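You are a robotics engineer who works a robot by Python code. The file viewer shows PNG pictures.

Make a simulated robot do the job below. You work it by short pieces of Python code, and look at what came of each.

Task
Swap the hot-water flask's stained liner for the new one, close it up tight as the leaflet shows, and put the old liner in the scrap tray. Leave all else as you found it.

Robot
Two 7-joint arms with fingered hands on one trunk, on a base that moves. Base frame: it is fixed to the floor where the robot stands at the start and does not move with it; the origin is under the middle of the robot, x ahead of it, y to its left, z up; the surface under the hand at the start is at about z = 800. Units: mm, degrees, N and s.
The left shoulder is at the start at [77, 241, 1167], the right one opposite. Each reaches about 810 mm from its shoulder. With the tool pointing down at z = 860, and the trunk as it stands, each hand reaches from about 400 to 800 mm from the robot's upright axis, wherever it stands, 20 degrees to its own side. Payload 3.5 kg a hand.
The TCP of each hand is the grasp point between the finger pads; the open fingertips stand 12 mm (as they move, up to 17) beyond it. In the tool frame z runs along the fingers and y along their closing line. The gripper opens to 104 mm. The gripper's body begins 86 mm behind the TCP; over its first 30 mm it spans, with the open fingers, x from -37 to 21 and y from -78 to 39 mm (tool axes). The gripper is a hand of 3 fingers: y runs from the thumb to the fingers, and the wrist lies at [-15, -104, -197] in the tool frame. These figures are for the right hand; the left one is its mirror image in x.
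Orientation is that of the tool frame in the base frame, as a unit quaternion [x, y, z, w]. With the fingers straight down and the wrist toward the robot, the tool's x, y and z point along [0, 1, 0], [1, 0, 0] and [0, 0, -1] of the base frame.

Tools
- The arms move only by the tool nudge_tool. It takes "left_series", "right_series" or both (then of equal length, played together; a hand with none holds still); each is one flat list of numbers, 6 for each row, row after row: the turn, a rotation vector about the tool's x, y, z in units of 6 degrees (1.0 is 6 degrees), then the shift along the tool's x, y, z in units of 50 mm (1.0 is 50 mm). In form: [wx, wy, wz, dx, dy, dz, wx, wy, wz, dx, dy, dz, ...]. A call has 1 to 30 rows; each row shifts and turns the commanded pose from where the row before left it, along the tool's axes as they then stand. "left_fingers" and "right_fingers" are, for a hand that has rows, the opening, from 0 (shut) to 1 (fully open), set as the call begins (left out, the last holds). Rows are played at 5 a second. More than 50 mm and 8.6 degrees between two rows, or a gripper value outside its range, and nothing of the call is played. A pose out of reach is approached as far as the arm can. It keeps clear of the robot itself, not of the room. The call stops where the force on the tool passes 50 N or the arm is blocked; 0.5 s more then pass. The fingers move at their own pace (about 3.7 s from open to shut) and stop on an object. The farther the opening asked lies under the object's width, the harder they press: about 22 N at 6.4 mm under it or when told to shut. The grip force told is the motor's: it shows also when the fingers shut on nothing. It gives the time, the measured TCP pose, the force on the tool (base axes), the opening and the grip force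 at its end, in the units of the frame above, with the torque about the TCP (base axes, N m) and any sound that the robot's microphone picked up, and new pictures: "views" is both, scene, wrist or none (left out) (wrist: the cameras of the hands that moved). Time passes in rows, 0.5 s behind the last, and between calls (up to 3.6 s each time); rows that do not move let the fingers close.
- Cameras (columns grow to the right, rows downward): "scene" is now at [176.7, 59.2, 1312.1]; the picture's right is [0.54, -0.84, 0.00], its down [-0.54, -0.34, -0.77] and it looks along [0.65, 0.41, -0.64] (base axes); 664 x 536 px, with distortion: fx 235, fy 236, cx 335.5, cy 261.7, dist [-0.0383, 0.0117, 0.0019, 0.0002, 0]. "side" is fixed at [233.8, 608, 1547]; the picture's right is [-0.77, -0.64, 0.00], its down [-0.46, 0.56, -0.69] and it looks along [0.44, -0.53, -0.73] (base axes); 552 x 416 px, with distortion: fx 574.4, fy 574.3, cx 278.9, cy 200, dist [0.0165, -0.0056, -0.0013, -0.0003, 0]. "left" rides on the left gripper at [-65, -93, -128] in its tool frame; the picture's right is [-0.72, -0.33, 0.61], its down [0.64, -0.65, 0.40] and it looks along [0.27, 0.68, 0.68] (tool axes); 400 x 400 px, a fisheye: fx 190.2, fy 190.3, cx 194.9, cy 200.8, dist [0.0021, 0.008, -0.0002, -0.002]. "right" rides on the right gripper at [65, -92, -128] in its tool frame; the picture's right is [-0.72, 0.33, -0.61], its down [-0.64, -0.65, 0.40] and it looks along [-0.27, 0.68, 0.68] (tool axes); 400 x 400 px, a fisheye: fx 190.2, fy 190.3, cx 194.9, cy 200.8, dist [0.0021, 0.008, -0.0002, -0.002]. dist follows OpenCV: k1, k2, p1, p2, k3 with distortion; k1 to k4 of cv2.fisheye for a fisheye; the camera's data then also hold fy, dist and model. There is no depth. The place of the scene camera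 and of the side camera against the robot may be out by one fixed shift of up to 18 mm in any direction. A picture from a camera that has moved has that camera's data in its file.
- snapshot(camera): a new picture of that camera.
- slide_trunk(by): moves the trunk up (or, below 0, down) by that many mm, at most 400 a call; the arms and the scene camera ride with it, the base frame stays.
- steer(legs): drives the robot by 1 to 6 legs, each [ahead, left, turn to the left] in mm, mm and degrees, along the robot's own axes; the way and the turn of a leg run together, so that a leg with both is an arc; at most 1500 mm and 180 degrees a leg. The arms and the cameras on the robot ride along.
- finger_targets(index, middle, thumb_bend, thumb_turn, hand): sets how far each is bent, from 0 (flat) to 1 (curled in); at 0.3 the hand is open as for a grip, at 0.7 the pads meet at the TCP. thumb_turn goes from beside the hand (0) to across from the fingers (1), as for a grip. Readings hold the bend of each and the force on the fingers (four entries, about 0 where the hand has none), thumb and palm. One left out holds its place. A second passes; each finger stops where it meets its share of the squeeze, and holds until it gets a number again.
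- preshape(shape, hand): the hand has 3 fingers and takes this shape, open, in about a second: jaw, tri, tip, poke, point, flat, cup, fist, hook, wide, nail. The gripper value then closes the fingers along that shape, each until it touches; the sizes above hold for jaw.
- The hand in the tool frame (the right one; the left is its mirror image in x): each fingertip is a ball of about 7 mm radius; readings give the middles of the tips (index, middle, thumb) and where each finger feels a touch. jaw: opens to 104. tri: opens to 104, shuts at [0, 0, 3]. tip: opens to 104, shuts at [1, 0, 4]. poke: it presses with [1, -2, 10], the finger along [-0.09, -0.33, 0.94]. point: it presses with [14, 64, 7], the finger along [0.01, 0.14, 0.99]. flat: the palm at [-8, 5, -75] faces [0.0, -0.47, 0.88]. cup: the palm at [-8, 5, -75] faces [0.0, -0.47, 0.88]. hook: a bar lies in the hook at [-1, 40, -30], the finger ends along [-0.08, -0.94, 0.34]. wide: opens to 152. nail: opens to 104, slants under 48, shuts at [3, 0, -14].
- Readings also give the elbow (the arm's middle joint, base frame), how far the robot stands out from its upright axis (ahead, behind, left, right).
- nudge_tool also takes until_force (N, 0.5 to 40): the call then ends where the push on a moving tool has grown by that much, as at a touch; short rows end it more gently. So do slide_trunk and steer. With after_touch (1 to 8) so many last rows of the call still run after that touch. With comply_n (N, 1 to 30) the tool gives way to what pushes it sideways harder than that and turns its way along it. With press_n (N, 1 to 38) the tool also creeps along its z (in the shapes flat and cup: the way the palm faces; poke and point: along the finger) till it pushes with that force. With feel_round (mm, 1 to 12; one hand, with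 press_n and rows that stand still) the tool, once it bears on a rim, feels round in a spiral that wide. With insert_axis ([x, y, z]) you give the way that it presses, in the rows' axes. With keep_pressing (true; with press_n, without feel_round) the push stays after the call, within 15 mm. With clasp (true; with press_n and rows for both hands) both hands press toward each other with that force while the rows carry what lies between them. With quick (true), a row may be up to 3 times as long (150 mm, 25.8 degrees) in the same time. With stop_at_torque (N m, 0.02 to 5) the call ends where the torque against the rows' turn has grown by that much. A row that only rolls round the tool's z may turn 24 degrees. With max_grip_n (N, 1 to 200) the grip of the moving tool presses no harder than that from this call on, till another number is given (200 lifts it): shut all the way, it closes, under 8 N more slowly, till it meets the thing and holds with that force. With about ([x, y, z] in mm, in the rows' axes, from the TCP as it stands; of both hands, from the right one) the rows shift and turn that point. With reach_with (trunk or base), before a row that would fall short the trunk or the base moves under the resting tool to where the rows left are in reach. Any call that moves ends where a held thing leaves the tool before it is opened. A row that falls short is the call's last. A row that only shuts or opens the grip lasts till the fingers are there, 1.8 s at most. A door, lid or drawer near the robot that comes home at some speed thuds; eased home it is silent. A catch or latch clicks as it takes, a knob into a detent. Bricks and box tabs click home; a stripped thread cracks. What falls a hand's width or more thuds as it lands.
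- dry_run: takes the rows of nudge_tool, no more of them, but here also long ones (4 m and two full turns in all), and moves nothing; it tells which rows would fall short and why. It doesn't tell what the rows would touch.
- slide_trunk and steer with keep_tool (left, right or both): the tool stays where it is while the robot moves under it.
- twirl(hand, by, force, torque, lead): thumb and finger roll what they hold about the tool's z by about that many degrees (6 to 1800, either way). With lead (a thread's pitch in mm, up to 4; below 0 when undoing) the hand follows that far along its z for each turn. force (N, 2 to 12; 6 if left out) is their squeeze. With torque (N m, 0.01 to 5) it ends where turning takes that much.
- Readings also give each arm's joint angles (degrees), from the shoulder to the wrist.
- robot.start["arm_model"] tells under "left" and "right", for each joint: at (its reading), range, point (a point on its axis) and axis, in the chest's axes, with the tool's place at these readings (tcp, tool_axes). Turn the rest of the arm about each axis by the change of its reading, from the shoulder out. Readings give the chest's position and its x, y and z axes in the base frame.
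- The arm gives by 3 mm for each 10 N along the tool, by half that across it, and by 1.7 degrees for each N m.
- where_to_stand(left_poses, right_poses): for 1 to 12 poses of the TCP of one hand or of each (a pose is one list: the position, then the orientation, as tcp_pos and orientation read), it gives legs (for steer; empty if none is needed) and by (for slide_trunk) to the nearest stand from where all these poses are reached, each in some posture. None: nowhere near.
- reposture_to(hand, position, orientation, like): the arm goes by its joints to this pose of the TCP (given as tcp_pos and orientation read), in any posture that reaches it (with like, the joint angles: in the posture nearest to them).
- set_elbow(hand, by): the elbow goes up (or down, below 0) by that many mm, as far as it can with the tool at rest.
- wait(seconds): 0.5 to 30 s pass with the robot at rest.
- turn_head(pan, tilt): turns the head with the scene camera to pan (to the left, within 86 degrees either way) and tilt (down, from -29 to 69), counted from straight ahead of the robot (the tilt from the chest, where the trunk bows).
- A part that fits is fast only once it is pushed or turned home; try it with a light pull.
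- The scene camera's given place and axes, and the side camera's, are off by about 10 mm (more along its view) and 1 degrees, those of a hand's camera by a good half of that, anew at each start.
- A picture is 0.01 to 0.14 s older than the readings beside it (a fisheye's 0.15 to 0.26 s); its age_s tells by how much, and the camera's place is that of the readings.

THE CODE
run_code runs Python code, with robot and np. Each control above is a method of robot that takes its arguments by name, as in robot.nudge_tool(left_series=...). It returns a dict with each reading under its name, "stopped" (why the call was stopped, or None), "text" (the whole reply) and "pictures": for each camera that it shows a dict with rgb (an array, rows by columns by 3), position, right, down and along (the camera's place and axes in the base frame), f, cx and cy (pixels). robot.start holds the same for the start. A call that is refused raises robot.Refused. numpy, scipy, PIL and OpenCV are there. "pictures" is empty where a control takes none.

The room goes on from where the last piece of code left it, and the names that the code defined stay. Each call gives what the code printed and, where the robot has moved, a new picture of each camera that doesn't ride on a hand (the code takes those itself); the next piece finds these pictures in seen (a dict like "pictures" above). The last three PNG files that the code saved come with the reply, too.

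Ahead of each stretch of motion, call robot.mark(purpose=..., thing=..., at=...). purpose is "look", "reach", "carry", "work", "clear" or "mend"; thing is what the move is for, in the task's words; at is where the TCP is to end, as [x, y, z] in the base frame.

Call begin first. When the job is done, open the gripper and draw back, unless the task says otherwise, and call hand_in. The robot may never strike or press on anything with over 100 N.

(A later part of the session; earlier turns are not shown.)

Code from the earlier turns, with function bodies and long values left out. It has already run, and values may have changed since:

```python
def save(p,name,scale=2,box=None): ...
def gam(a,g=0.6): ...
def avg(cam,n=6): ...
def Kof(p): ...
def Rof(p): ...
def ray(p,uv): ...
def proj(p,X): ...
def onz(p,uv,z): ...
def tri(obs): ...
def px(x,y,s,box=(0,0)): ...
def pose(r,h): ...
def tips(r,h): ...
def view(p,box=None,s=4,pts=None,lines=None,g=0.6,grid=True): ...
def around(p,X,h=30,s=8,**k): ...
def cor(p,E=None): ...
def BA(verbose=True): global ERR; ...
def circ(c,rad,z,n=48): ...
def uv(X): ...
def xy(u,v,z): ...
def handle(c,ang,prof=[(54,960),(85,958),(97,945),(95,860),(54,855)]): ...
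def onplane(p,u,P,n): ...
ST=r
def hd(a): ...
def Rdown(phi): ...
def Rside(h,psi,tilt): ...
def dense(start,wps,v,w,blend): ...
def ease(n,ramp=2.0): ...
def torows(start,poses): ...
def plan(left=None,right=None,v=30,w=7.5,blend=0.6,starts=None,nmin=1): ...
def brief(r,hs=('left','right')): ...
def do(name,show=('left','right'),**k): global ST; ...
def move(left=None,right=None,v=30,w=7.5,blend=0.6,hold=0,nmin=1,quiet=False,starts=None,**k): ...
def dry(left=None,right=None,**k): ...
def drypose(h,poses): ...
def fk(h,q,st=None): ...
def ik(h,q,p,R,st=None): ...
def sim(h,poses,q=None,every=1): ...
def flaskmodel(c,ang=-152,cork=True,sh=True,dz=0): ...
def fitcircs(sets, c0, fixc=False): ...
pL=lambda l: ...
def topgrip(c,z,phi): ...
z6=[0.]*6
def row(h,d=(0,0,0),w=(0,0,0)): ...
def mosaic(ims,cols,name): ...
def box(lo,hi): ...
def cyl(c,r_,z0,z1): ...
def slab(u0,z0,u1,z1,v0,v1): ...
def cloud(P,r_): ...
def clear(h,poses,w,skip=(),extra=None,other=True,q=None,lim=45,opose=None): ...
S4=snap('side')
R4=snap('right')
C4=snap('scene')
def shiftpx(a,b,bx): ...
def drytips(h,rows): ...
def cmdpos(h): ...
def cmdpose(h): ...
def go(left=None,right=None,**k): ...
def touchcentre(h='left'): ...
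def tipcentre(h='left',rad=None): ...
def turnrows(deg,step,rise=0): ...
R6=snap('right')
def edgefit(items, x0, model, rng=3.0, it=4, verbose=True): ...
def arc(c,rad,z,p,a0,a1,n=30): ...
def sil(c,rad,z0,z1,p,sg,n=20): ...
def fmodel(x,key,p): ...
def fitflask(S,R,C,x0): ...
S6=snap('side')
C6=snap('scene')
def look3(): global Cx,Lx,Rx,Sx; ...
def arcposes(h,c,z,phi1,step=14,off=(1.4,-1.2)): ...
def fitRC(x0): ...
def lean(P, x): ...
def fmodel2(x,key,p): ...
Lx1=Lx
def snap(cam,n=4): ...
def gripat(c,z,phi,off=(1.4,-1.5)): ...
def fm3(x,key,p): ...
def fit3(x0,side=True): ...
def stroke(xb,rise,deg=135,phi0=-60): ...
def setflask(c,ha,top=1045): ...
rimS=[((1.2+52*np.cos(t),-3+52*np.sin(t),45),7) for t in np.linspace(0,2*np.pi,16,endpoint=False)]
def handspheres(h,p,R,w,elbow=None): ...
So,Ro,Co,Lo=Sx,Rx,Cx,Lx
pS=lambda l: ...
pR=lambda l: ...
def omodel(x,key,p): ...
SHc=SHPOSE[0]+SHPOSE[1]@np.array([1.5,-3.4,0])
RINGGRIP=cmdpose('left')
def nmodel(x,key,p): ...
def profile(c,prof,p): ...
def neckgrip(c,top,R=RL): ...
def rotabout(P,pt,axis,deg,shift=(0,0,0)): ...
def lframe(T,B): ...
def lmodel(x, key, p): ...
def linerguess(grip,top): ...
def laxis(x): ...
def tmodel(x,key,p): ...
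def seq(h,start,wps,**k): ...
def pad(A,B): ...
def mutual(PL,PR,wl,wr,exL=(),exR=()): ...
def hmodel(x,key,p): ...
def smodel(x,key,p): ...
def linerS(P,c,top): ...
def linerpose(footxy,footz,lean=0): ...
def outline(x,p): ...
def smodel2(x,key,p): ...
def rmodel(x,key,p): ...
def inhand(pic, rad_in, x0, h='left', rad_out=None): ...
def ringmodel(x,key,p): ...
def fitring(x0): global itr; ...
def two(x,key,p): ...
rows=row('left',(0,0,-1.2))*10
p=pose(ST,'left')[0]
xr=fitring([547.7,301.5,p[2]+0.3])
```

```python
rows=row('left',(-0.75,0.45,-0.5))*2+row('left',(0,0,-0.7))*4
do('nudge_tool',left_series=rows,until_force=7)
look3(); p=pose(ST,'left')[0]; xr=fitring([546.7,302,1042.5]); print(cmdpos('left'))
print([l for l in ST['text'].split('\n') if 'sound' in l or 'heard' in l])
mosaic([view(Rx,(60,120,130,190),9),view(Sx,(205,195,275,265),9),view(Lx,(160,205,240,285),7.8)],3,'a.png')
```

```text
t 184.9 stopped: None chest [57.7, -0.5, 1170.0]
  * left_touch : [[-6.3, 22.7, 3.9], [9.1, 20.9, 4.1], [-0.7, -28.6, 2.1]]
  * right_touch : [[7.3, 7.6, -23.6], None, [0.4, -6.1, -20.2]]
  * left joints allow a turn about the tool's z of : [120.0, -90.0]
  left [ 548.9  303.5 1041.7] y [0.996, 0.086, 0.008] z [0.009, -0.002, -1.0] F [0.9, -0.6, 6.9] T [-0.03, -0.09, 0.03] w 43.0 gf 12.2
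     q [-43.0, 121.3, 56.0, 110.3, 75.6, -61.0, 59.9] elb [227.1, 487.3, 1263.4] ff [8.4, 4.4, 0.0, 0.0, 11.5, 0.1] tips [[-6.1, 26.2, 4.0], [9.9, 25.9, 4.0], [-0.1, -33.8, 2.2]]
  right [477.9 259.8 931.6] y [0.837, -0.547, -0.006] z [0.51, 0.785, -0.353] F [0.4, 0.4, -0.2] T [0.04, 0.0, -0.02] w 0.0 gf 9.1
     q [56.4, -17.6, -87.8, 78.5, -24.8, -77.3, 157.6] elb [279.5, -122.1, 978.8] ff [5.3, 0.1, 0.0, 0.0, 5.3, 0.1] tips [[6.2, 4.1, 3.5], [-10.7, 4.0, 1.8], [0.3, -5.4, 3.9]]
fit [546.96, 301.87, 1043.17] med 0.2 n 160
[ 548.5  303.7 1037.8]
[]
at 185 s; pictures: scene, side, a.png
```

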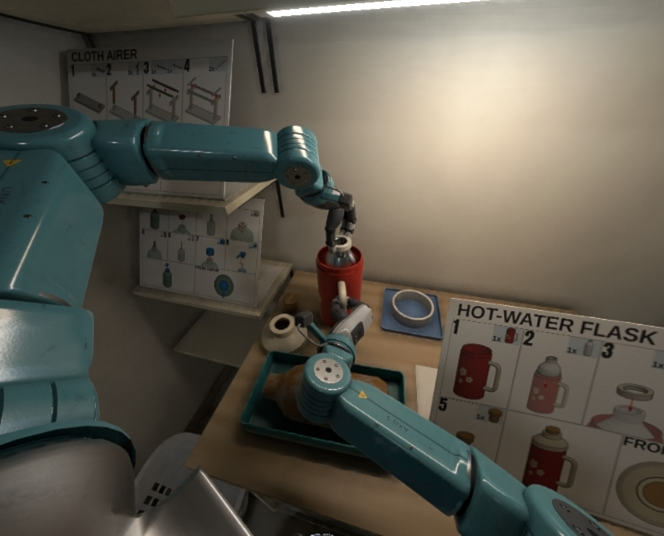

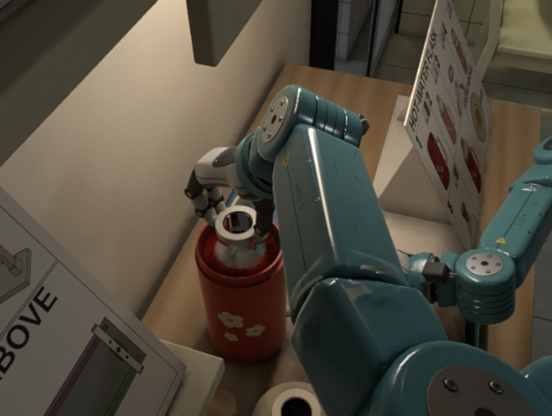

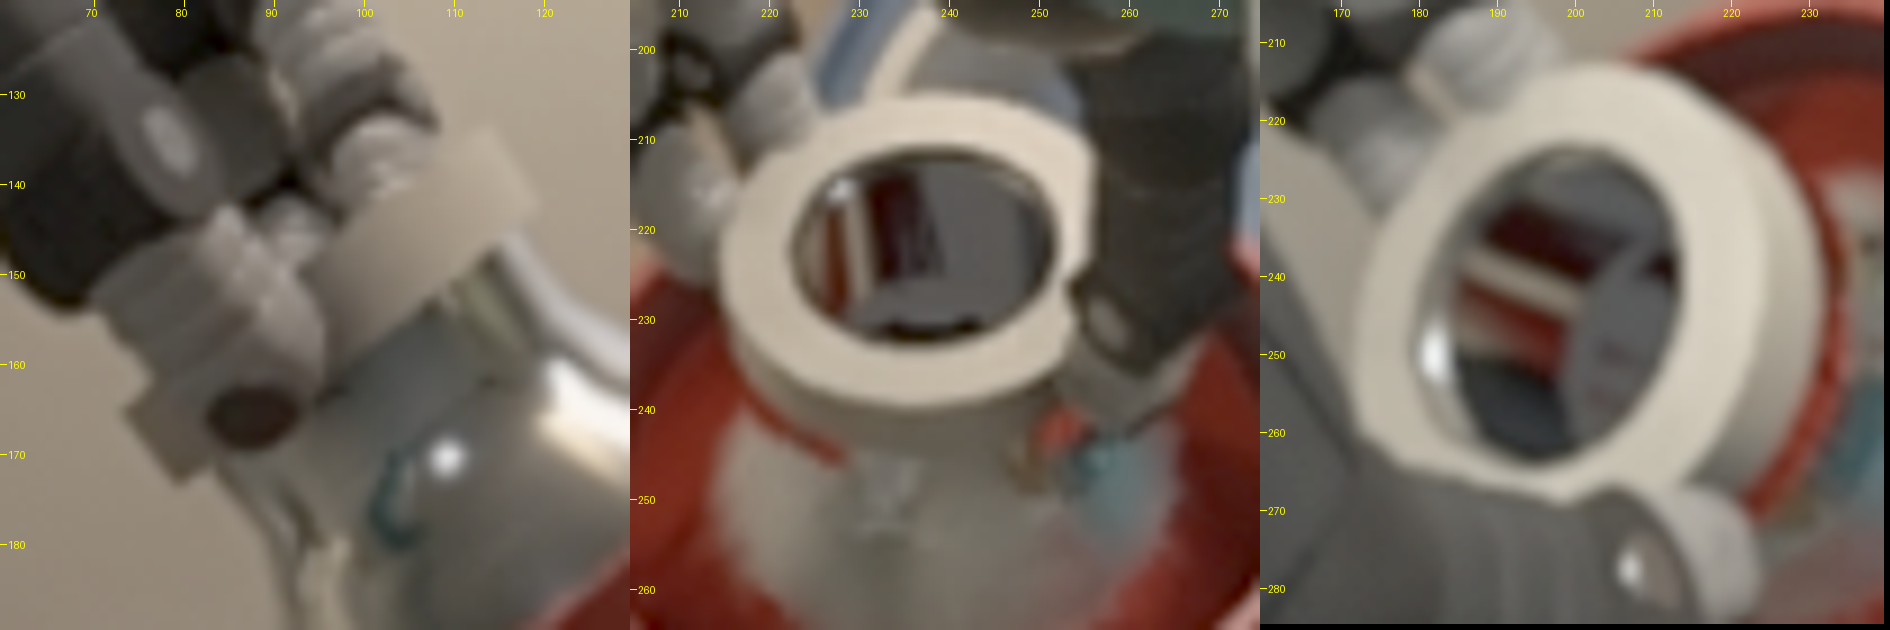

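```python
p0,R0=cmdpose('left')
P1=[(p0+[0,0,3.0],R0),(p0+[0,0,3.4],R0),(p0+[0,0,3.6],R0),(p0+[0,0,4.5],R0)]
G=gripat(SHc,852.3,-4,off=(1.2,-3.2)); print(G)
wps=[(p0+[0,0,38],R0),(np.array([480,345,1085.]),Rdown(0)),(np.array([415,372,1000.]),Rdown(-4)),(G[0]+[0,0,45],G[1])]
P2=seq('left',P1[-1],wps,v=32)
PP=P1+P2
for p,R in PP: print(p.round(0),end=' ')
print()
clear('left',PP,75,skip=())
rowsA=torows((p0,R0),PP); print(len(rowsA)//6, robot.dry_run(left_series=rowsA)['text'])
```

```text
(array([403.7, 373.6, 852.3]), array([[ 0.1,  1. , -0. ],
       [ 1. , -0.1, -0. ],
       [-0. ,  0. , -1. ]]))
[ 548.  304. 1041.] [ 548.  304. 1041.] [ 548.  304. 1041.] [ 548.  304. 1042.] [ 548.  304. 1050.] [ 544.  306. 1065.] [ 527.  316. 1078.] [ 502.  331. 1081.] [ 479.  345. 1077.] [ 460.  353. 1058.] [ 442.  361. 1035.] [ 425.  368. 1011.] [414. 372. 984.] [410. 373. 954.] [407. 373. 924.] [405. 374. 905.] [404. 374. 897.] 
left 17 poses; thumbtip/flasktop 9@0, tip/flasktop 15@0, thumbtip/collar 18@16, thumbtip/flask 21@0, tip/flask 21@0, tip/collar 22@16, thumb/flasktop 25@0, finger/flask 29@12, finger/flasktop 32@0, knuckle/flask 35@13, knuckle/flasktop 41@0 | q [-43.  80.  39. 134.  52. -55.  42.] elbow uv [ 259.  478. 1127.]
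17 every row is in reach
left fingertips at the last pose, as now bent (base frame): [[430.0, 365.0, 894.0], [430.0, 382.0, 894.0], [370.0, 376.0, 895.0]]
at 185 s; pictures: scene, side
```

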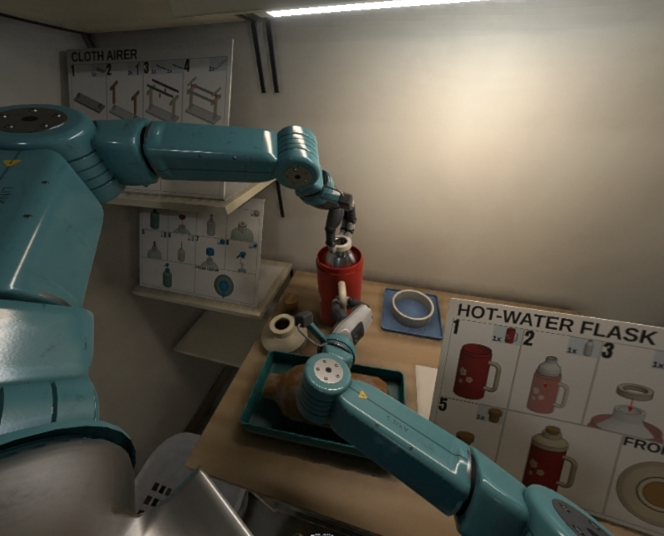

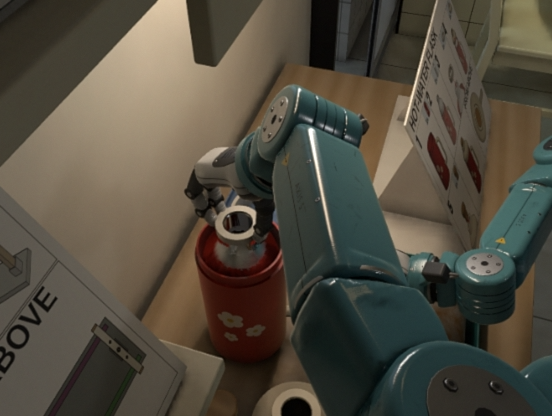

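```python
robot.mark(purpose='reach',thing='shoulder (screw-on top) of the flask',at=[403.7,373.6,852.3])
do('nudge_tool',left_series=rowsA,left_fingers=0.74)
look3(); SA,RA,CA,LA=Sx,Rx,Cx,Lx
xr=edgefit([(Sx,'rt'),(Sx,'in'),(Sx,'rb'),(Rx,'rb'),(Rx,'rtn'),(Rx,'rl'),(Rx,'rr')],[547,302,1042.5],ringmodel,rng=2.5)
mosaic([view(Rx,(60,120,130,190),9),view(Sx,(205,195,275,265),9),view(Lx,(140,170,320,350),3.5)],3,'a.png')
```

```text
t 188.7 stopped: None chest [58.2, -0.3, 1169.7]
  * right_touch : [[6.8, 7.9, -24.3], None, [0.1, -7.2, -21.7]]
  * left joints allow a turn about the tool's z of : [210.0, -120.0]
  left [403.7 373.4 897.6] y [0.998, -0.066, -0.003] z [-0.003, 0.003, -1.0] F [0.3, 0.0, 0.0] T [0.03, -0.01, -0.01] w 78.5 gf 0.1
     q [-42.4, 80.1, 38.7, 133.9, 52.3, -55.3, 42.1] elb [65.4, 544.5, 1129.2] ff [0.0, 0.1, 0.0, 0.0, 0.1, 0.0] tips [[-6.2, 44.8, 4.1], [10.4, 45.9, 3.8], [0.0, -47.1, 2.6]]
  right [478.  259.8 931.6] y [0.837, -0.547, -0.006] z [0.51, 0.785, -0.353] F [-0.3, -0.3, -0.9] T [0.02, 0.05, 0.0] w 0.0 gf 8.8
     q [56.4, -17.6, -87.8, 78.7, -24.8, -77.4, 157.5] elb [279.5, -122.1, 978.8] ff [5.4, 0.0, 0.0, 0.0, 5.0, 0.0] tips [[6.2, 4.1, 3.5], [-10.7, 4.0, 1.8], [0.3, -5.4, 3.9]]
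fit [547.13, 301.32, 1043.14] med 0.2 n 174
at 189 s; pictures: scene, side, a.png
```

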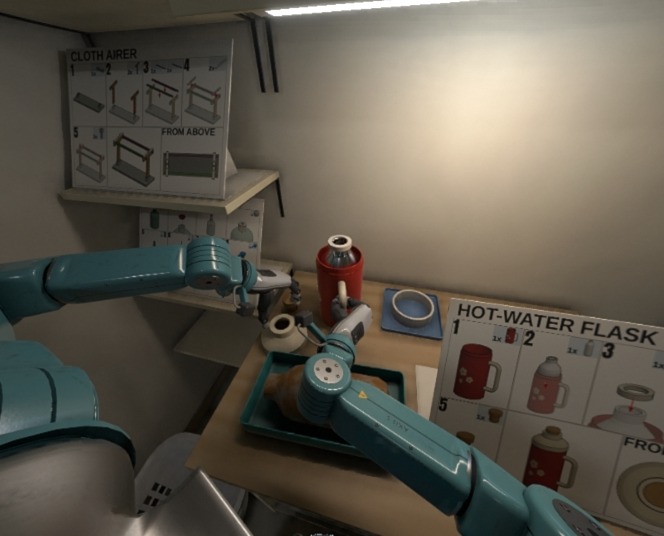

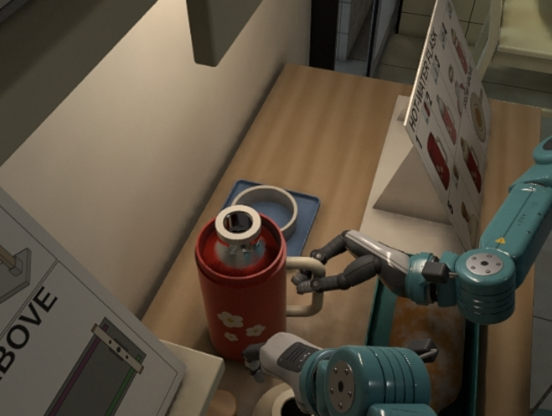

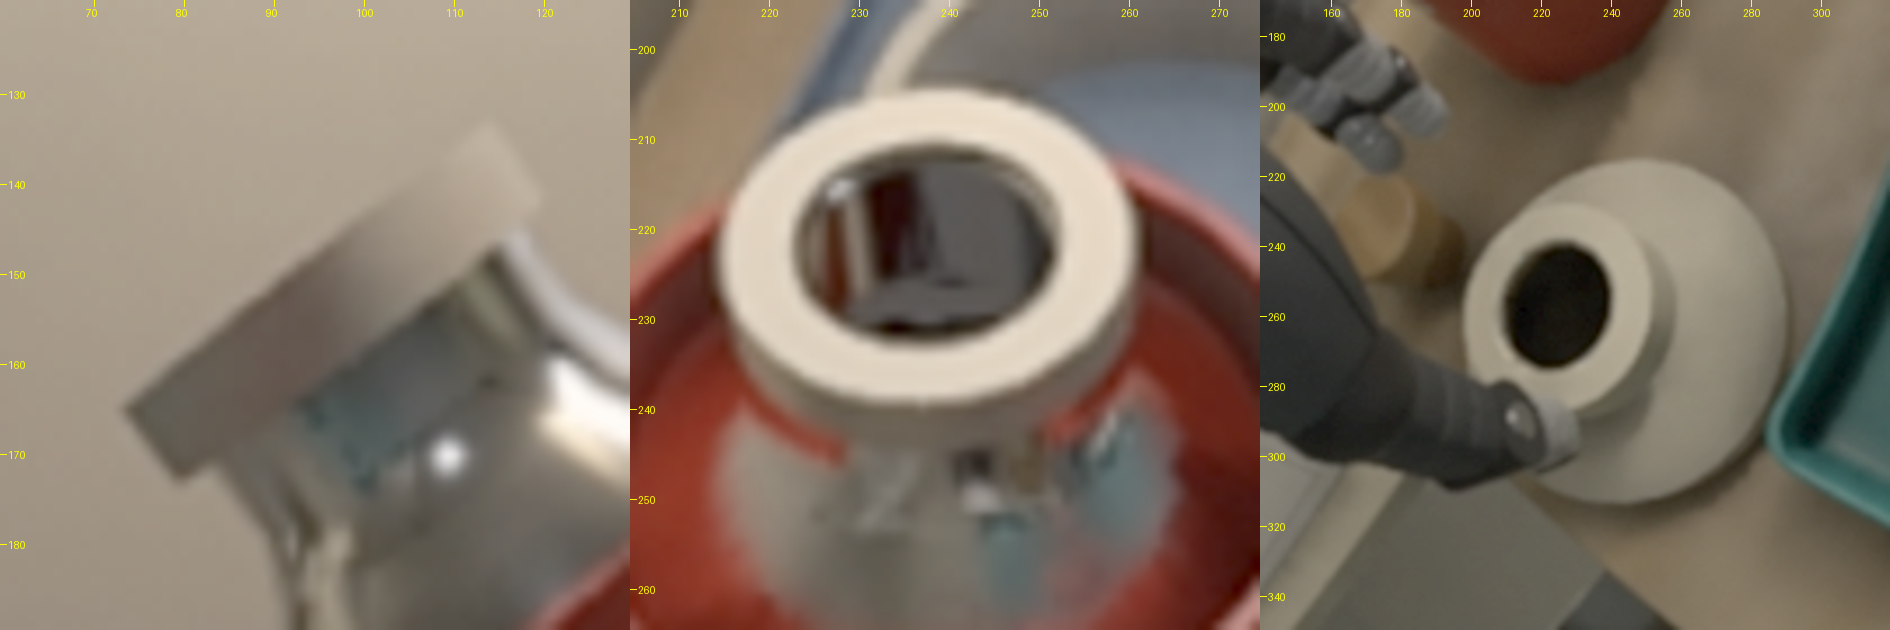

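```python
pics={k:v for k,v in globals().items() if isinstance(v,dict) and 'rgb' in v and 'st' in v}
print([(k,round(v['st']['t'],1)) for k,v in pics.items()])
xs=edgefit([(Sx,'l'),(Sx,'r'),(Sx,'in'),(Sx,'out'),(Rx,'l'),(Rx,'r'),(Cx,'l'),(Cx,'r')],[546.1,302.5],smodel)
xs2=edgefit([(Sx,'in'),(Sx,'out')],[546.1,302.5],smodel)
print(inhand(Lx,17,[1.2,-3.2,39.5],rad_out=None), inhand(Lx,30,[1.2,-3.2,39.5]))
```

```text
[('L1', 7.7), ('R1', 7.7), ('C1', 7.7), ('S1', 7.7), ('L2', 12.8), ('R2', 12.8), ('L3', 20.2), ('R3', 14.1), ('S3', 14.1), ('S4', 20.2), ('R4', 20.2), ('C4', 20.2), ('L4', 26.2), ('R5', 27.7), ('L5', 27.7), ('L6', 33.5), ('R6', 33.5), ('S6', 33.5), ('C6', 33.5), ('Sx', 188.7), ('Rx', 188.7), ('Cx', 188.7), ('Lx', 188.7), ('Lx1', 39.2), ('S_', 171.4), ('So', 95.7), ('Ro', 95.7), ('Co', 95.7), ('Lo', 95.7), ('Lring0', 101.0), ('Rring0', 101.0), ('Lring1', 103.4), ('Rneck', 105.2), ('Sn', 110.4), ('Rn', 110.4), ('Cn', 110.4), ('Lold0', 115.9), ('Lold1', 118.7), ('Ctray', 129.2), ('Stray', 129.2), ('Rprev', 133.2), ('Sprev', 133.2), ('Lnew0', 139.8), ('Rnew0', 139.8), ('Sshell', 139.8), ('Cshell', 139.8), ('Lnew1', 150.6), ('Sm', 171.4), ('Rm', 171.4), ('Cm', 171.4), ('Lm', 171.4), ('R_', 171.4), ('C_', 171.4), ('L_', 171.4), ('Lr2', 172.8), ('SA', 188.7), ('RA', 188.7), ('CA', 188.7), ('LA', 188.7)]
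fit [545.92, 302.14] med 0.21 n 209
fit [546.52, 301.94] med 0.19 n 56
fit [1.11, -7.34] med 0.21 n 52
fit [2.45, -6.81] med 0.19 n 44
[ 1.1 -7.3] [ 2.5 -6.8]
at 189 s; pictures: none, as the robot has not moved
```

```python
print(So['st']['right_tcp_pos'])
xo_=edgefit([(So,'rt'),(So,'in'),(So,'rb'),(Ro,'rb'),(Ro,'rtn'),(Ro,'rl'),(Ro,'rr')],[RINGGRIP[0][0]-2,RINGGRIP[0][1]-1,1042.5],ringmodel,rng=3.5)
for nm in('L6','Lx1'):
    p=globals()[nm]; print(nm,p['st']['left_tcp_pos'],p['st']['left_grip_width'],p['st']['left_fingertips'])
    print(inhand(p,17,[1.2,-5,-4.5]))
mosaic([view(Ro,(60,120,130,190),9),view(Rx,(60,120,130,190),9),view(Lx1,(140,170,320,350),3.5)],3,'a.png')
```

```text
[478.4, 260.4, 929.6]
fit [548.03, 305.06, 1042.34] med 0.2 n 178
L6 [557.9, 308.7, 1044.7] 49.3 [[-6.3, 30.3, 4.8], [10.9, 31.3, 4.5], [1.4, -37.1, 3.0]]
fit [3.17, -4.19] med 0.2 n 30
[ 3.2 -4.2]
Lx1 [554.9, 304.8, 1044.8] 75.9 [[-6.3, 44.0, 4.0], [11.8, 44.9, 4.0], [0.5, -46.3, 2.6]]
fit [-1.17, -4.2] med 0.18 n 31
[-1.2 -4.2]
at 189 s; pictures: a.png
```

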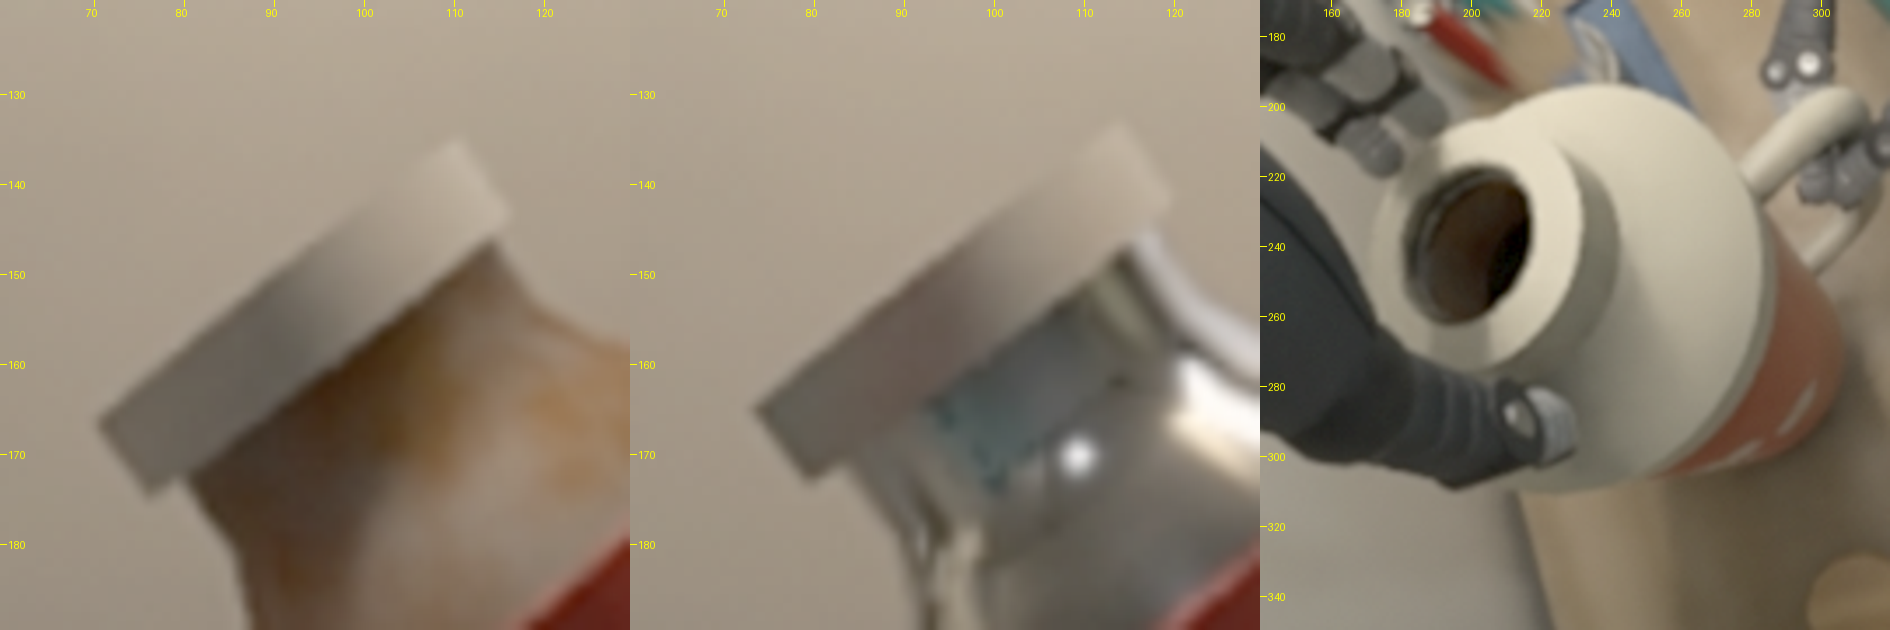

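```python
G=gripat((SHc[0]-1.2,SHc[1]+0.3),852.5,-4,off=(1.2,-3.2))
go(left=[G],v=16,until_force=6)
Lx=snap('left'); print(inhand(Lx,17,[1.2,-4,-5.5]))
if ST['stopped'] is None:
    do('nudge_tool',show=('left',),left_series=z6*7,left_fingers=0,max_grip_n=22)
    print(tipcentre()); look3(); print(inhand(Lx,17,[1.2,-4,-5.5]))
    print(ST['right_finger_force'])
    mosaic([view(Lx,(140,170,320,350),3.5),view(Cx,(240,280,330,370),7)],2,'a.png')
```

```text
t 191.2 stopped: None chest [58.2, -0.3, 1169.7]
  * right_touch : [[7.2, 7.9, -24.4], None, [-0.3, -7.4, -20.8]]
  * left joints allow a turn about the tool's z of : [210.0, -110.0]
  left [403.5 374.5 852.2] y [0.998, -0.069, -0.003] z [-0.003, 0.003, -1.0] F [-0.3, -0.6, 0.3] T [-0.03, 0.01, -0.02] w 78.5 gf 0.0
     q [-44.2, 84.0, 28.9, 130.4, 41.9, -46.4, 50.2] elb [78.6, 541.4, 1136.4] ff [0.0, 0.0, 0.1, 0.0, 0.1, 0.0] tips [[-6.2, 44.8, 4.1], [10.4, 45.9, 3.8], [0.0, -47.1, 2.6]]
fit [1.79, -6.04] med 0.32 n 35
[ 1.8 -6. ]
t 193.9 stopped: None chest [58.2, -0.3, 1169.7]
  * left_mean force : [0.04, 0.06, 0.12]
  * left_touch : [[-5.1, 26.8, 4.7], [9.8, 27.6, 3.9], [0.5, -31.9, 2.3]]
  * right_mean force : [-0.01, 0.1, 0.03]
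  * right_touch : [[6.3, 7.6, -24.2], None, [-0.7, -6.9, -20.5]]
  * left joints allow a turn about the tool's z of : [210.0, -110.0]
  left [403.2 374.4 852.5] y [0.998, -0.065, -0.003] z [-0.003, 0.006, -1.0] F [-0.8, 0.0, 0.1] T [0.01, -0.01, -0.02] w 49.8 gf 22.0
     q [-44.2, 83.8, 28.9, 130.5, 41.9, -46.5, 50.1] elb [73.3, 545.1, 1137.8] ff [13.7, 7.3, 0.0, 0.0, 21.6, 0.0] tips [[-5.6, 32.2, 4.2], [11.4, 31.4, 4.5], [-0.2, -36.0, 2.4]]
(array([401.2, 375.9, 849.1]), array([ 1.4, -2.1,  3.4]))
fit [1.94, -3.29] med 0.28 n 36
[ 1.9 -3.3]
8.9
at 194 s; pictures: scene, side, a.png
```

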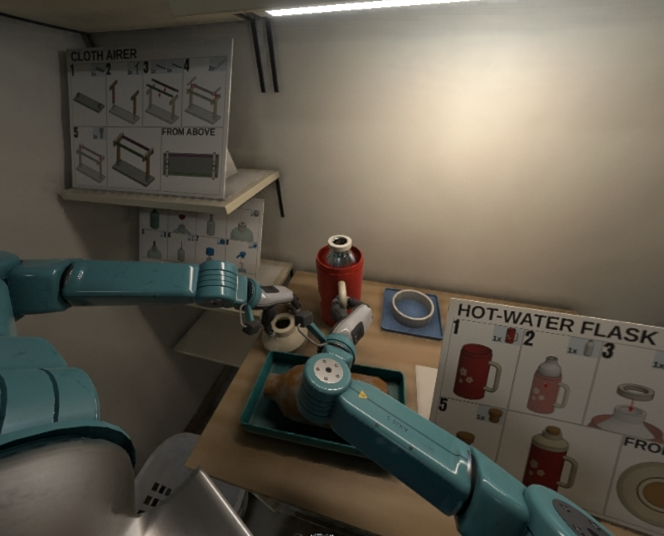

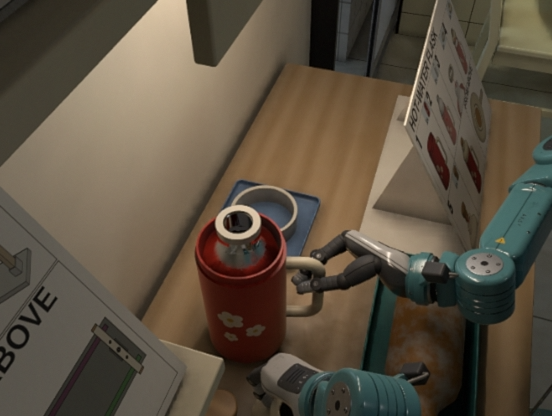

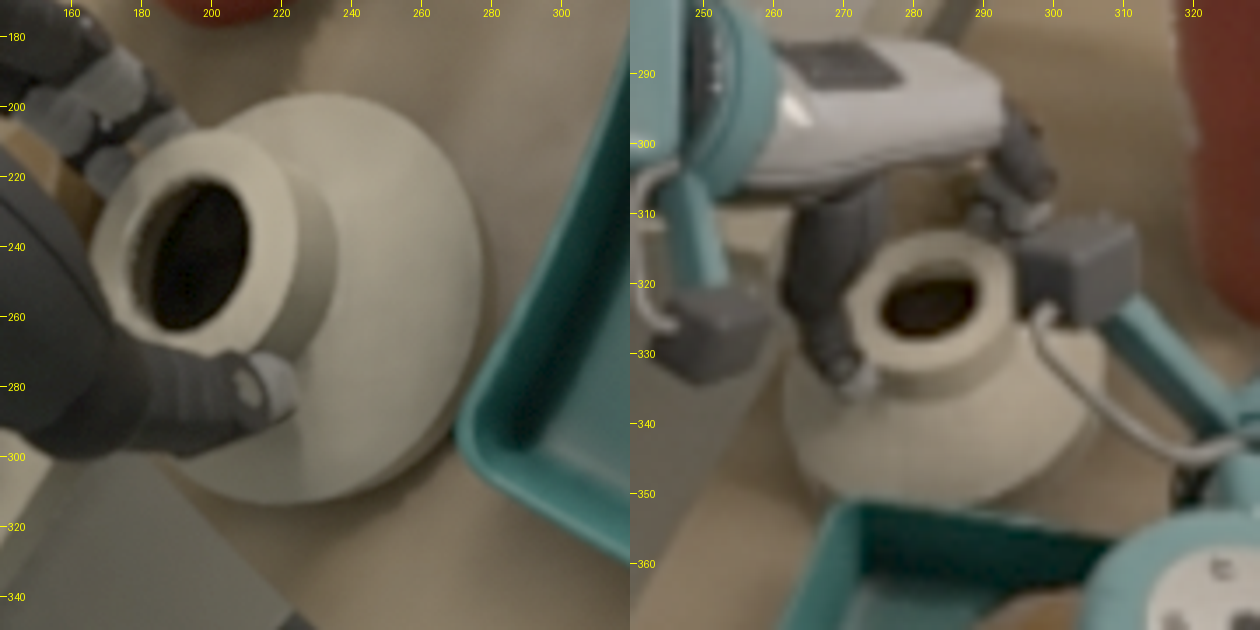

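```python
FC=np.array([546.3,302.0]); OFF=(1.6,-2.5)
p0,R0=cmdpose('left')
Gt=gripat(FC,1110,75,OFF); Gd=gripat(FC,1064,75,OFF)
wps=[(p0+[0,0,50],R0),(np.array([415,372,1020.]),Rdown(14)),(np.array([452,354,1110.]),Rdown(38)),(Gt[0],Gt[1]),Gd]
PP=seq('left',(p0,R0),wps,v=26,blend=0.45)
for p,R in PP: print(p.round(0),round(np.degrees(np.arctan2(R[1,1],R[0,1]))),end=' ')
print()
clear('left',PP[3:-5],52,skip=('shoulder','collar'),extra=rimS)
clear('left',PP,52,skip=('shoulder','collar'))
rowsA=torows((p0,R0),PP); print(len(rowsA)//6, robot.dry_run(left_series=rowsA)['text'])
```

```text
[402. 374. 859.] -4 [402. 374. 875.] -4 [403. 374. 900.] -3 [405. 374. 924.] -1 [407. 373. 949.] 3 [410. 373. 974.] 7 [413. 372. 998.] 11 [ 417.  371. 1022.] 15 [ 425.  367. 1045.] 21 [ 435.  362. 1068.] 27 [ 444.  358. 1090.] 33 [ 456.  352. 1107.] 39 [ 473.  343. 1110.] 46 [ 492.  333. 1110.] 53 [ 510.  324. 1110.] 60 [ 529.  314. 1110.] 68 [ 545.  306. 1106.] 74 [ 548.  304. 1086.] 75 [ 548.  304. 1070.] 75 [ 548.  304. 1064.] 75 
left 12 poses; held/flasktop 18@10, held/flask 19@6, held/tray 32@0, held/cork 33@0, wrist/valance 43@11 | q [-35. 134.  57. 106.  85. -98. 110.] elbow uv [ 394.  315. 1318.]
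left 20 poses; thumbtip/flasktop 14@19, tip/flasktop 14@19, tip/cork 33@0, thumbtip/tray 36@0, finger/cork 38@0, wrist/valance 39@15, thumb/flasktop 43@19, tip/table 43@0, thumbtip/table 43@0, finger/flasktop 43@19, tip/flask 44@19, thumbtip/flask 44@19, thumb/tray 45@0 | q [-46. 145.  57.  93.  87. -99. 123.] elbow uv [ 426.  253. 1302.]
20 every row is in reach
left fingertips at the last pose, as now bent (base frame): [[563.0, 333.0, 1060.0], [546.0, 337.0, 1060.0], [540.0, 269.0, 1061.0]]
at 194 s; pictures: scene, side
```

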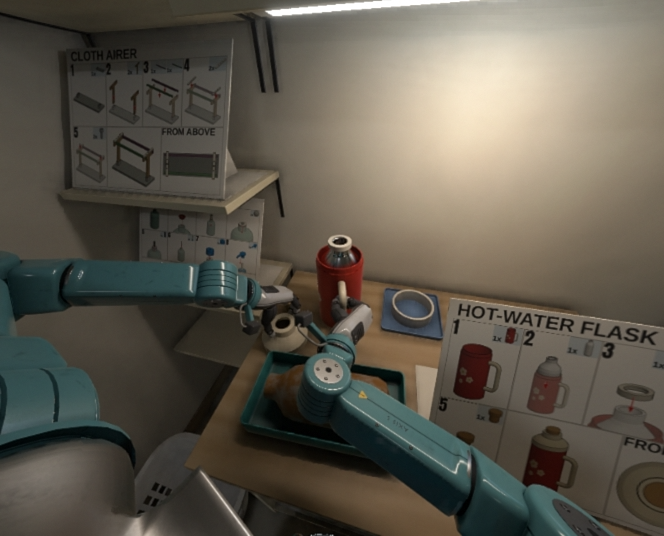

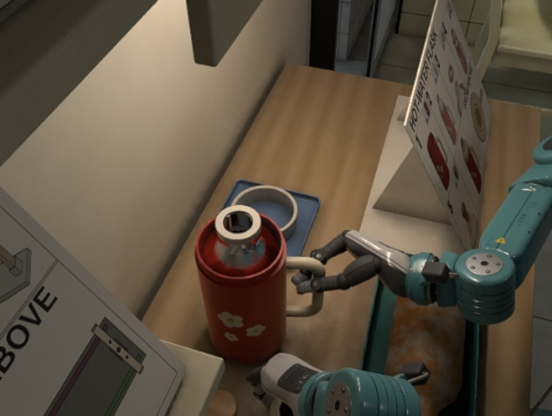

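```python
wps=[(p0+[0,0,50],R0),(np.array([410,374,1025.]),Rdown(14)),(np.array([446,358,1111.]),Rdown(38)),(Gt[0],Gt[1]),Gd]
PP=seq('left',(p0,R0),wps,v=26,blend=0.45)
clear('left',PP[3:-5],52,skip=('shoulder','collar'),extra=rimS)
rowsA=torows((p0,R0),PP)
robot.mark(purpose='carry',thing='shoulder (screw-on top) of the flask',at=[548.5,304,1051])
do('nudge_tool',left_series=rowsA)
look3(); print(tipcentre()); print(inhand(Lx,17,[1.2,-4,-5.5]))
xf=fit3([546.3,302,21.5])
mosaic([view(Rx,(40,90,220,270),3.5),view(Sx,(170,170,330,330),4),view(Lx,(140,170,320,350),3.5)],3,'a.png')
```

```text
left 12 poses; held/flasktop 18@11, held/flask 25@6, held/tray 32@0, held/cork 33@0, wrist/valance 43@11 | q [-36. 134.  58. 107.  85. -99. 110.] elbow uv [ 394.  318. 1316.]
t 198.4 stopped: None chest [57.2, -0.3, 1168.7]
  * left_touch : [[-4.0, 27.9, 4.5], [8.9, 27.1, 3.9], [0.4, -32.3, 2.3]]
  * right_touch : [[5.7, 7.6, -23.4], None, [0.4, -6.7, -21.3]]
  * left joints allow a turn about the tool's z of : [190.0, -10.0]
  left [ 549.   305.1 1064.1] y [0.26, 0.966, 0.003] z [-0.003, 0.004, -1.0] F [-0.9, 0.3, -0.8] T [0.0, 0.01, 0.0] w 49.3 gf 21.8
     q [-46.1, 145.5, 57.1, 92.6, 86.9, -99.2, 122.5] elb [301.8, 392.9, 1303.0] ff [15.1, 8.9, 0.0, 0.0, 21.9, 0.1] tips [[-5.6, 32.3, 4.2], [10.9, 30.3, 4.2], [-0.7, -37.1, 3.6]]
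  right [478.1 259.8 931.5] y [0.837, -0.547, -0.006] z [0.51, 0.785, -0.353] F [-0.4, 0.0, -0.9] T [0.03, 0.06, -0.04] w 0.0 gf 9.2
     q [56.4, -17.6, -87.8, 78.7, -24.8, -77.4, 157.5] elb [279.5, -122.1, 978.8] ff [5.3, 0.0, 0.0, 0.0, 5.1, 0.0] tips [[6.2, 4.1, 3.5], [-10.7, 4.0, 1.8], [0.3, -5.4, 3.9]]
(array([ 547.3,  302.6, 1060.2]), array([ 1. , -2.9,  3.9]))
fit [2.19, -4.56] med 0.21 n 36
[ 2.2 -4.6]
fit [546.28, 302.5, 21.73] med 0.37 n 297
at 198 s; pictures: scene, side, a.png
```

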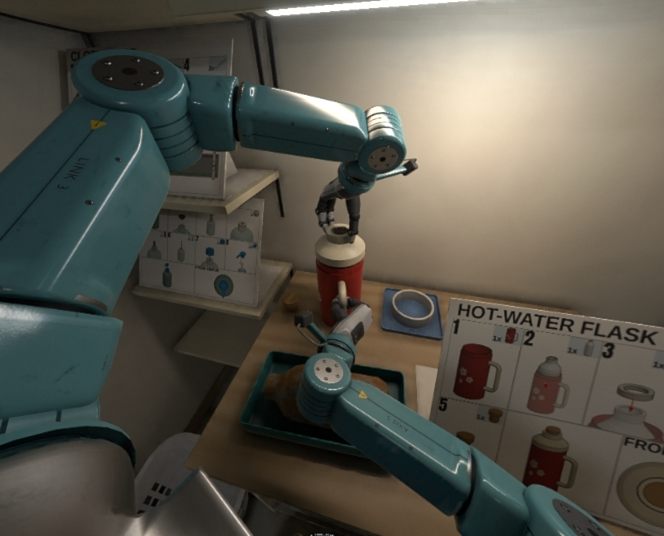

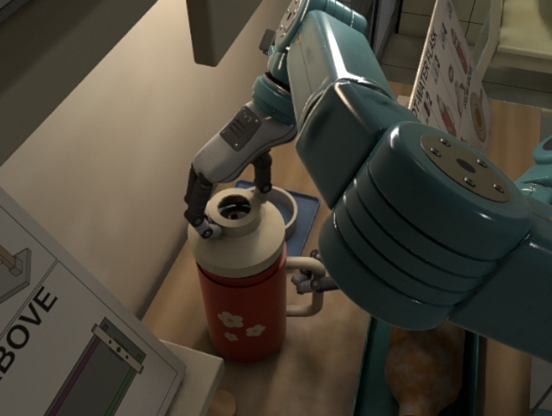

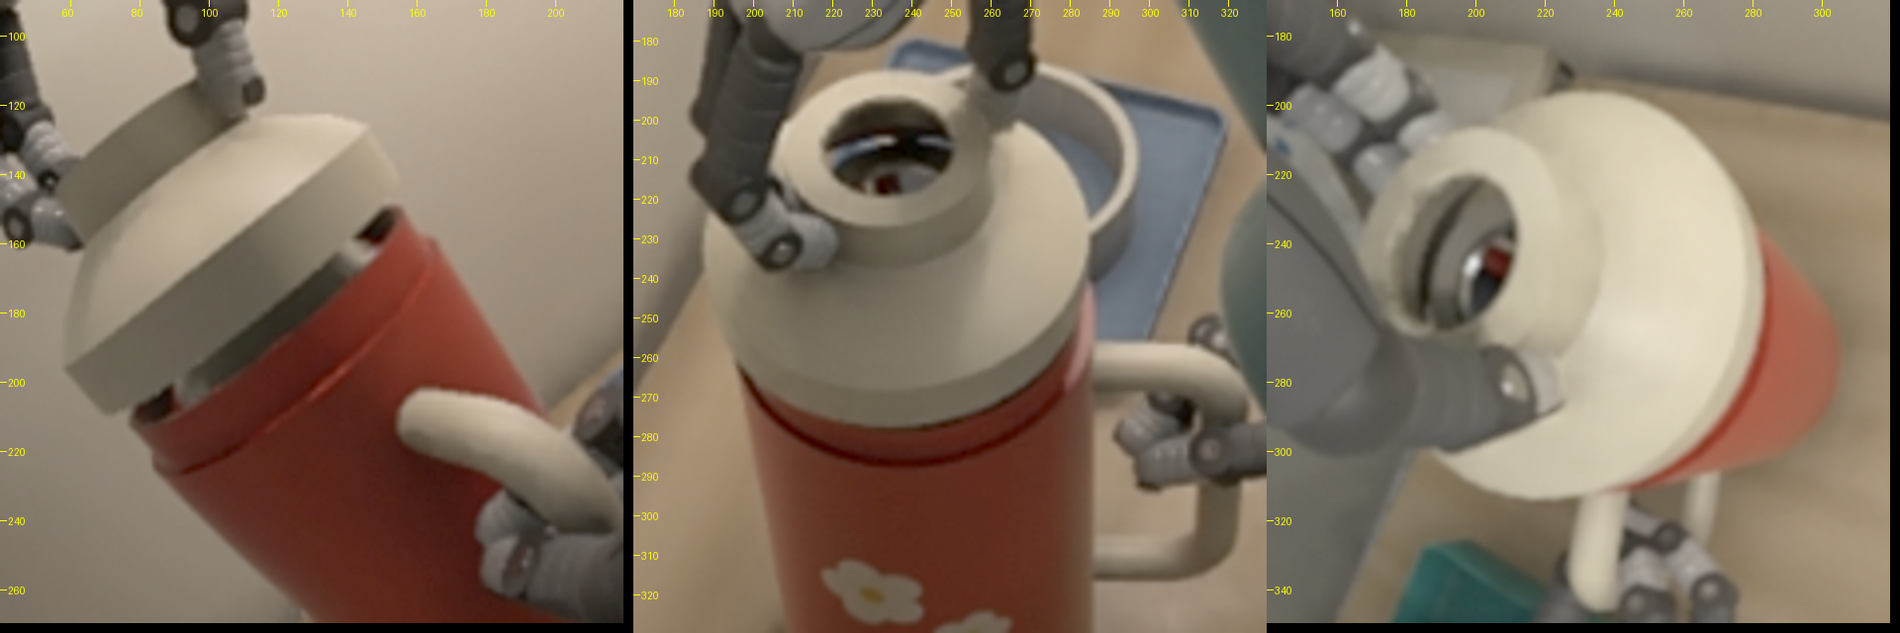

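```python
def neckm(x,key,p):
    c=x[:2]
    return {'l':lambda:sil(c,53.5,993,1004,p,-1,8),'r':lambda:sil(c,53.5,993,1004,p,1,8),'top':lambda:arc(c,53.5,1005.3+x[2],p,-70,70,30),'L':lambda:sil(c,56,940,988,p,-1,16),'R':lambda:sil(c,56,940,988,p,1,16)}[key]()
print('shell R',edgefit([(Rx,k) for k in('l','r','top','L','R')]+[(Sx,'L'),(Sx,'R')]+[(Cx,'L'),(Cx,'R')],[546.2,302.1,0],neckm))
it5=[(Rx,k) for k in('rim','l','r','bot','top')]+[(Cx,k) for k in('l','r','hole')]+[(Sx,k) for k in('rim','l','hole','low')]
x5=edgefit(it5,[546.3,302.5,21.7,0,0],fmodel2)
mosaic([view(cor(Rx),(50,100,180,230),7,lines=[fmodel2(x5,k,Rx) for k in('rim','l','r','bot','top')]+[neckm(np.array([546.2,302.1,0]),k,Rx) for k in('l','r','top','L','R')]),view(cor(Sx),(175,180,305,310),7,lines=[fmodel2(x5,k,Sx) for k in('rim','l','hole','low')]+[neckm(np.array([546.2,302.1,0]),k,Sx) for k in('L','R')])],2,'a.png')
```

```text
fit [545.57, 302.25, -0.47] med 0.37 n 137
shell R [545.6 302.2  -0.5]
fit [547.5, 302.88, 21.45, 3.96, 0.4] med 0.38 n 336
at 198 s; pictures: a.png
```

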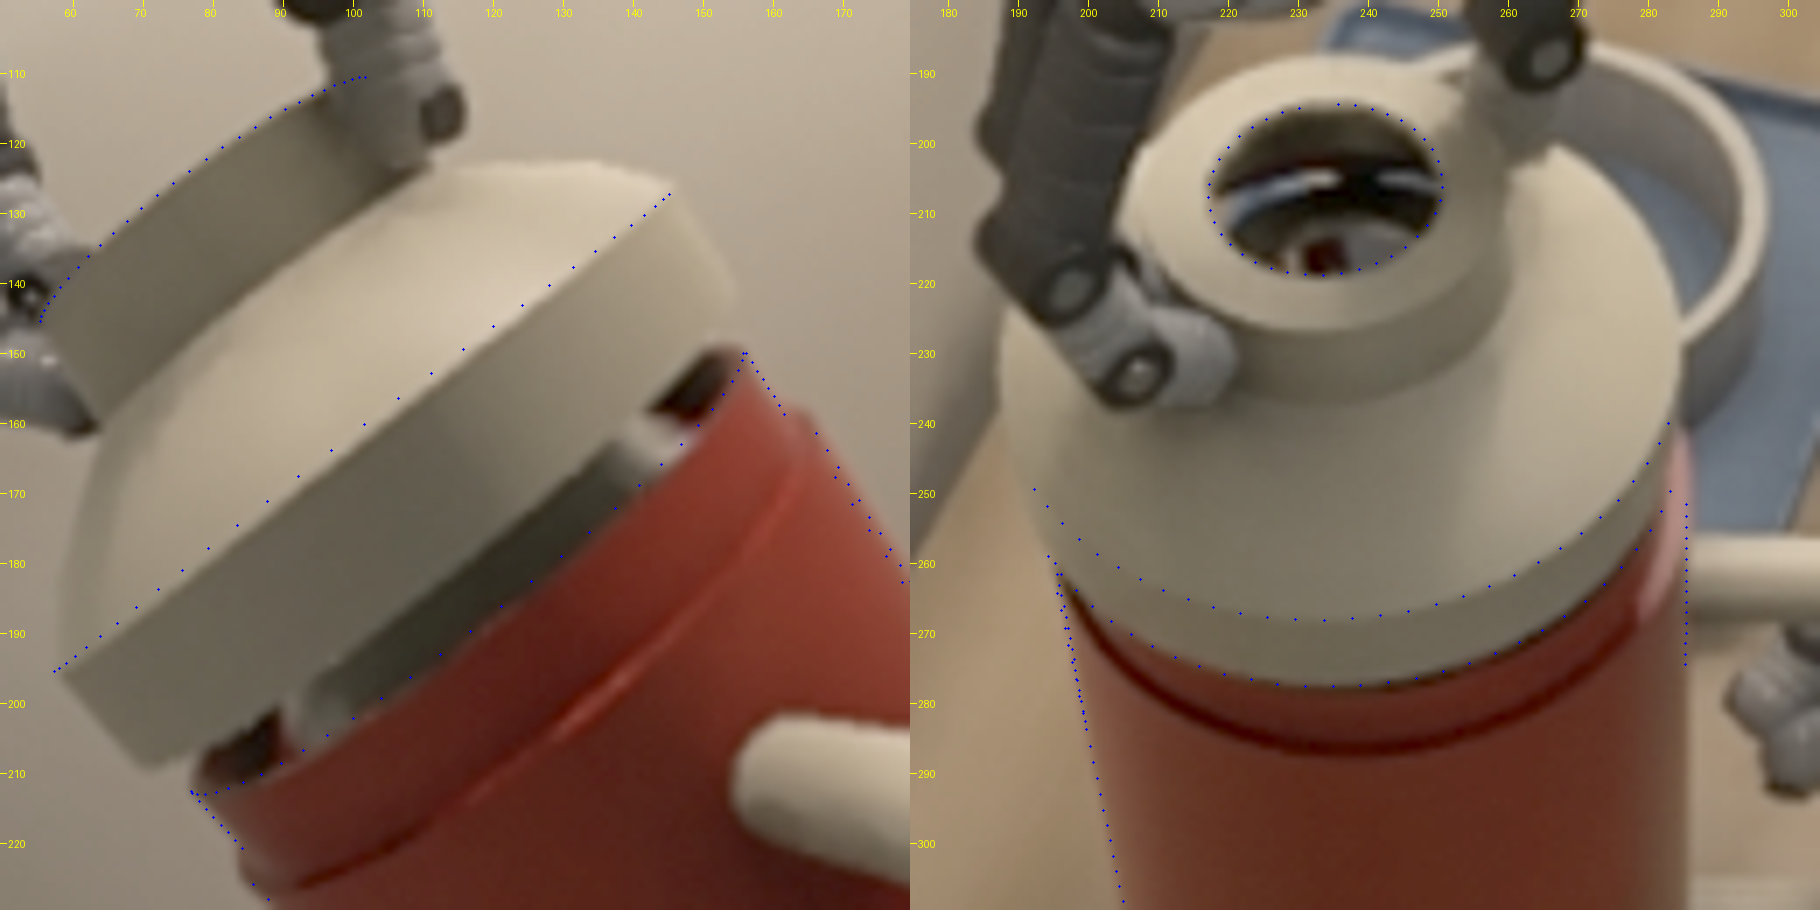

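```python
def shm(x,key,p):
    c=x[:2];dz=x[2]
    return {'low':lambda:arc(c,58,991+dz,p,-55,55),'rim':lambda:arc(c,58,1009+dz,p,-65,65),'sl':lambda:sil(c,58,994+dz,1006+dz,p,-1,8),'sr':lambda:sil(c,58,994+dz,1006+dz,p,1,8),
     'top':lambda:arc(c,30,1048+dz,p,-50,30,15),'hole':lambda:arc(c,19,1048+dz,p,-170,170,40)}[key]()
def bodym(x,key,p):
    c=x[:2]
    return {'L':lambda:sil(c,56,930,980,p,-1,20),'R':lambda:sil(c,56,930,980,p,1,20)}[key]()
def rel(S,R,C,x0):
    a=edgefit([(R,k) for k in('low','rim','sl','sr','top')]+[(S,k) for k in('low','rim','sl','sr')],x0,shm,rng=2.5,verbose=False)
    b=edgefit([(R,'L'),(R,'R'),(S,'L'),(S,'R')],x0[:2],bodym,rng=2.5,verbose=False)
    print('shoulder',a.round(2).tolist(),'shell',b.round(2).tolist(),'diff',(a[:2]-b).round(2).tolist()); return a,b
rel(S4,R4,C4,[564.8,305.5,0]); rel(S6,R6,C6,[556,306,1]); 
for i in range(2): look3(); rel(Sx,Rx,Cx,[547.3,302.8,21.5])
```

```text
shoulder [562.89, 304.99, -0.31] shell [562.58, 305.24] diff [0.31, -0.25]
shoulder [556.56, 307.36, 1.44] shell [555.75, 307.83] diff [0.81, -0.47]
shoulder [549.15, 302.91, 21.43] shell [545.61, 302.2] diff [3.54, 0.71]
shoulder [549.21, 302.96, 21.41] shell [545.6, 302.19] diff [3.6, 0.77]
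at 198 s; pictures: scene, side
```

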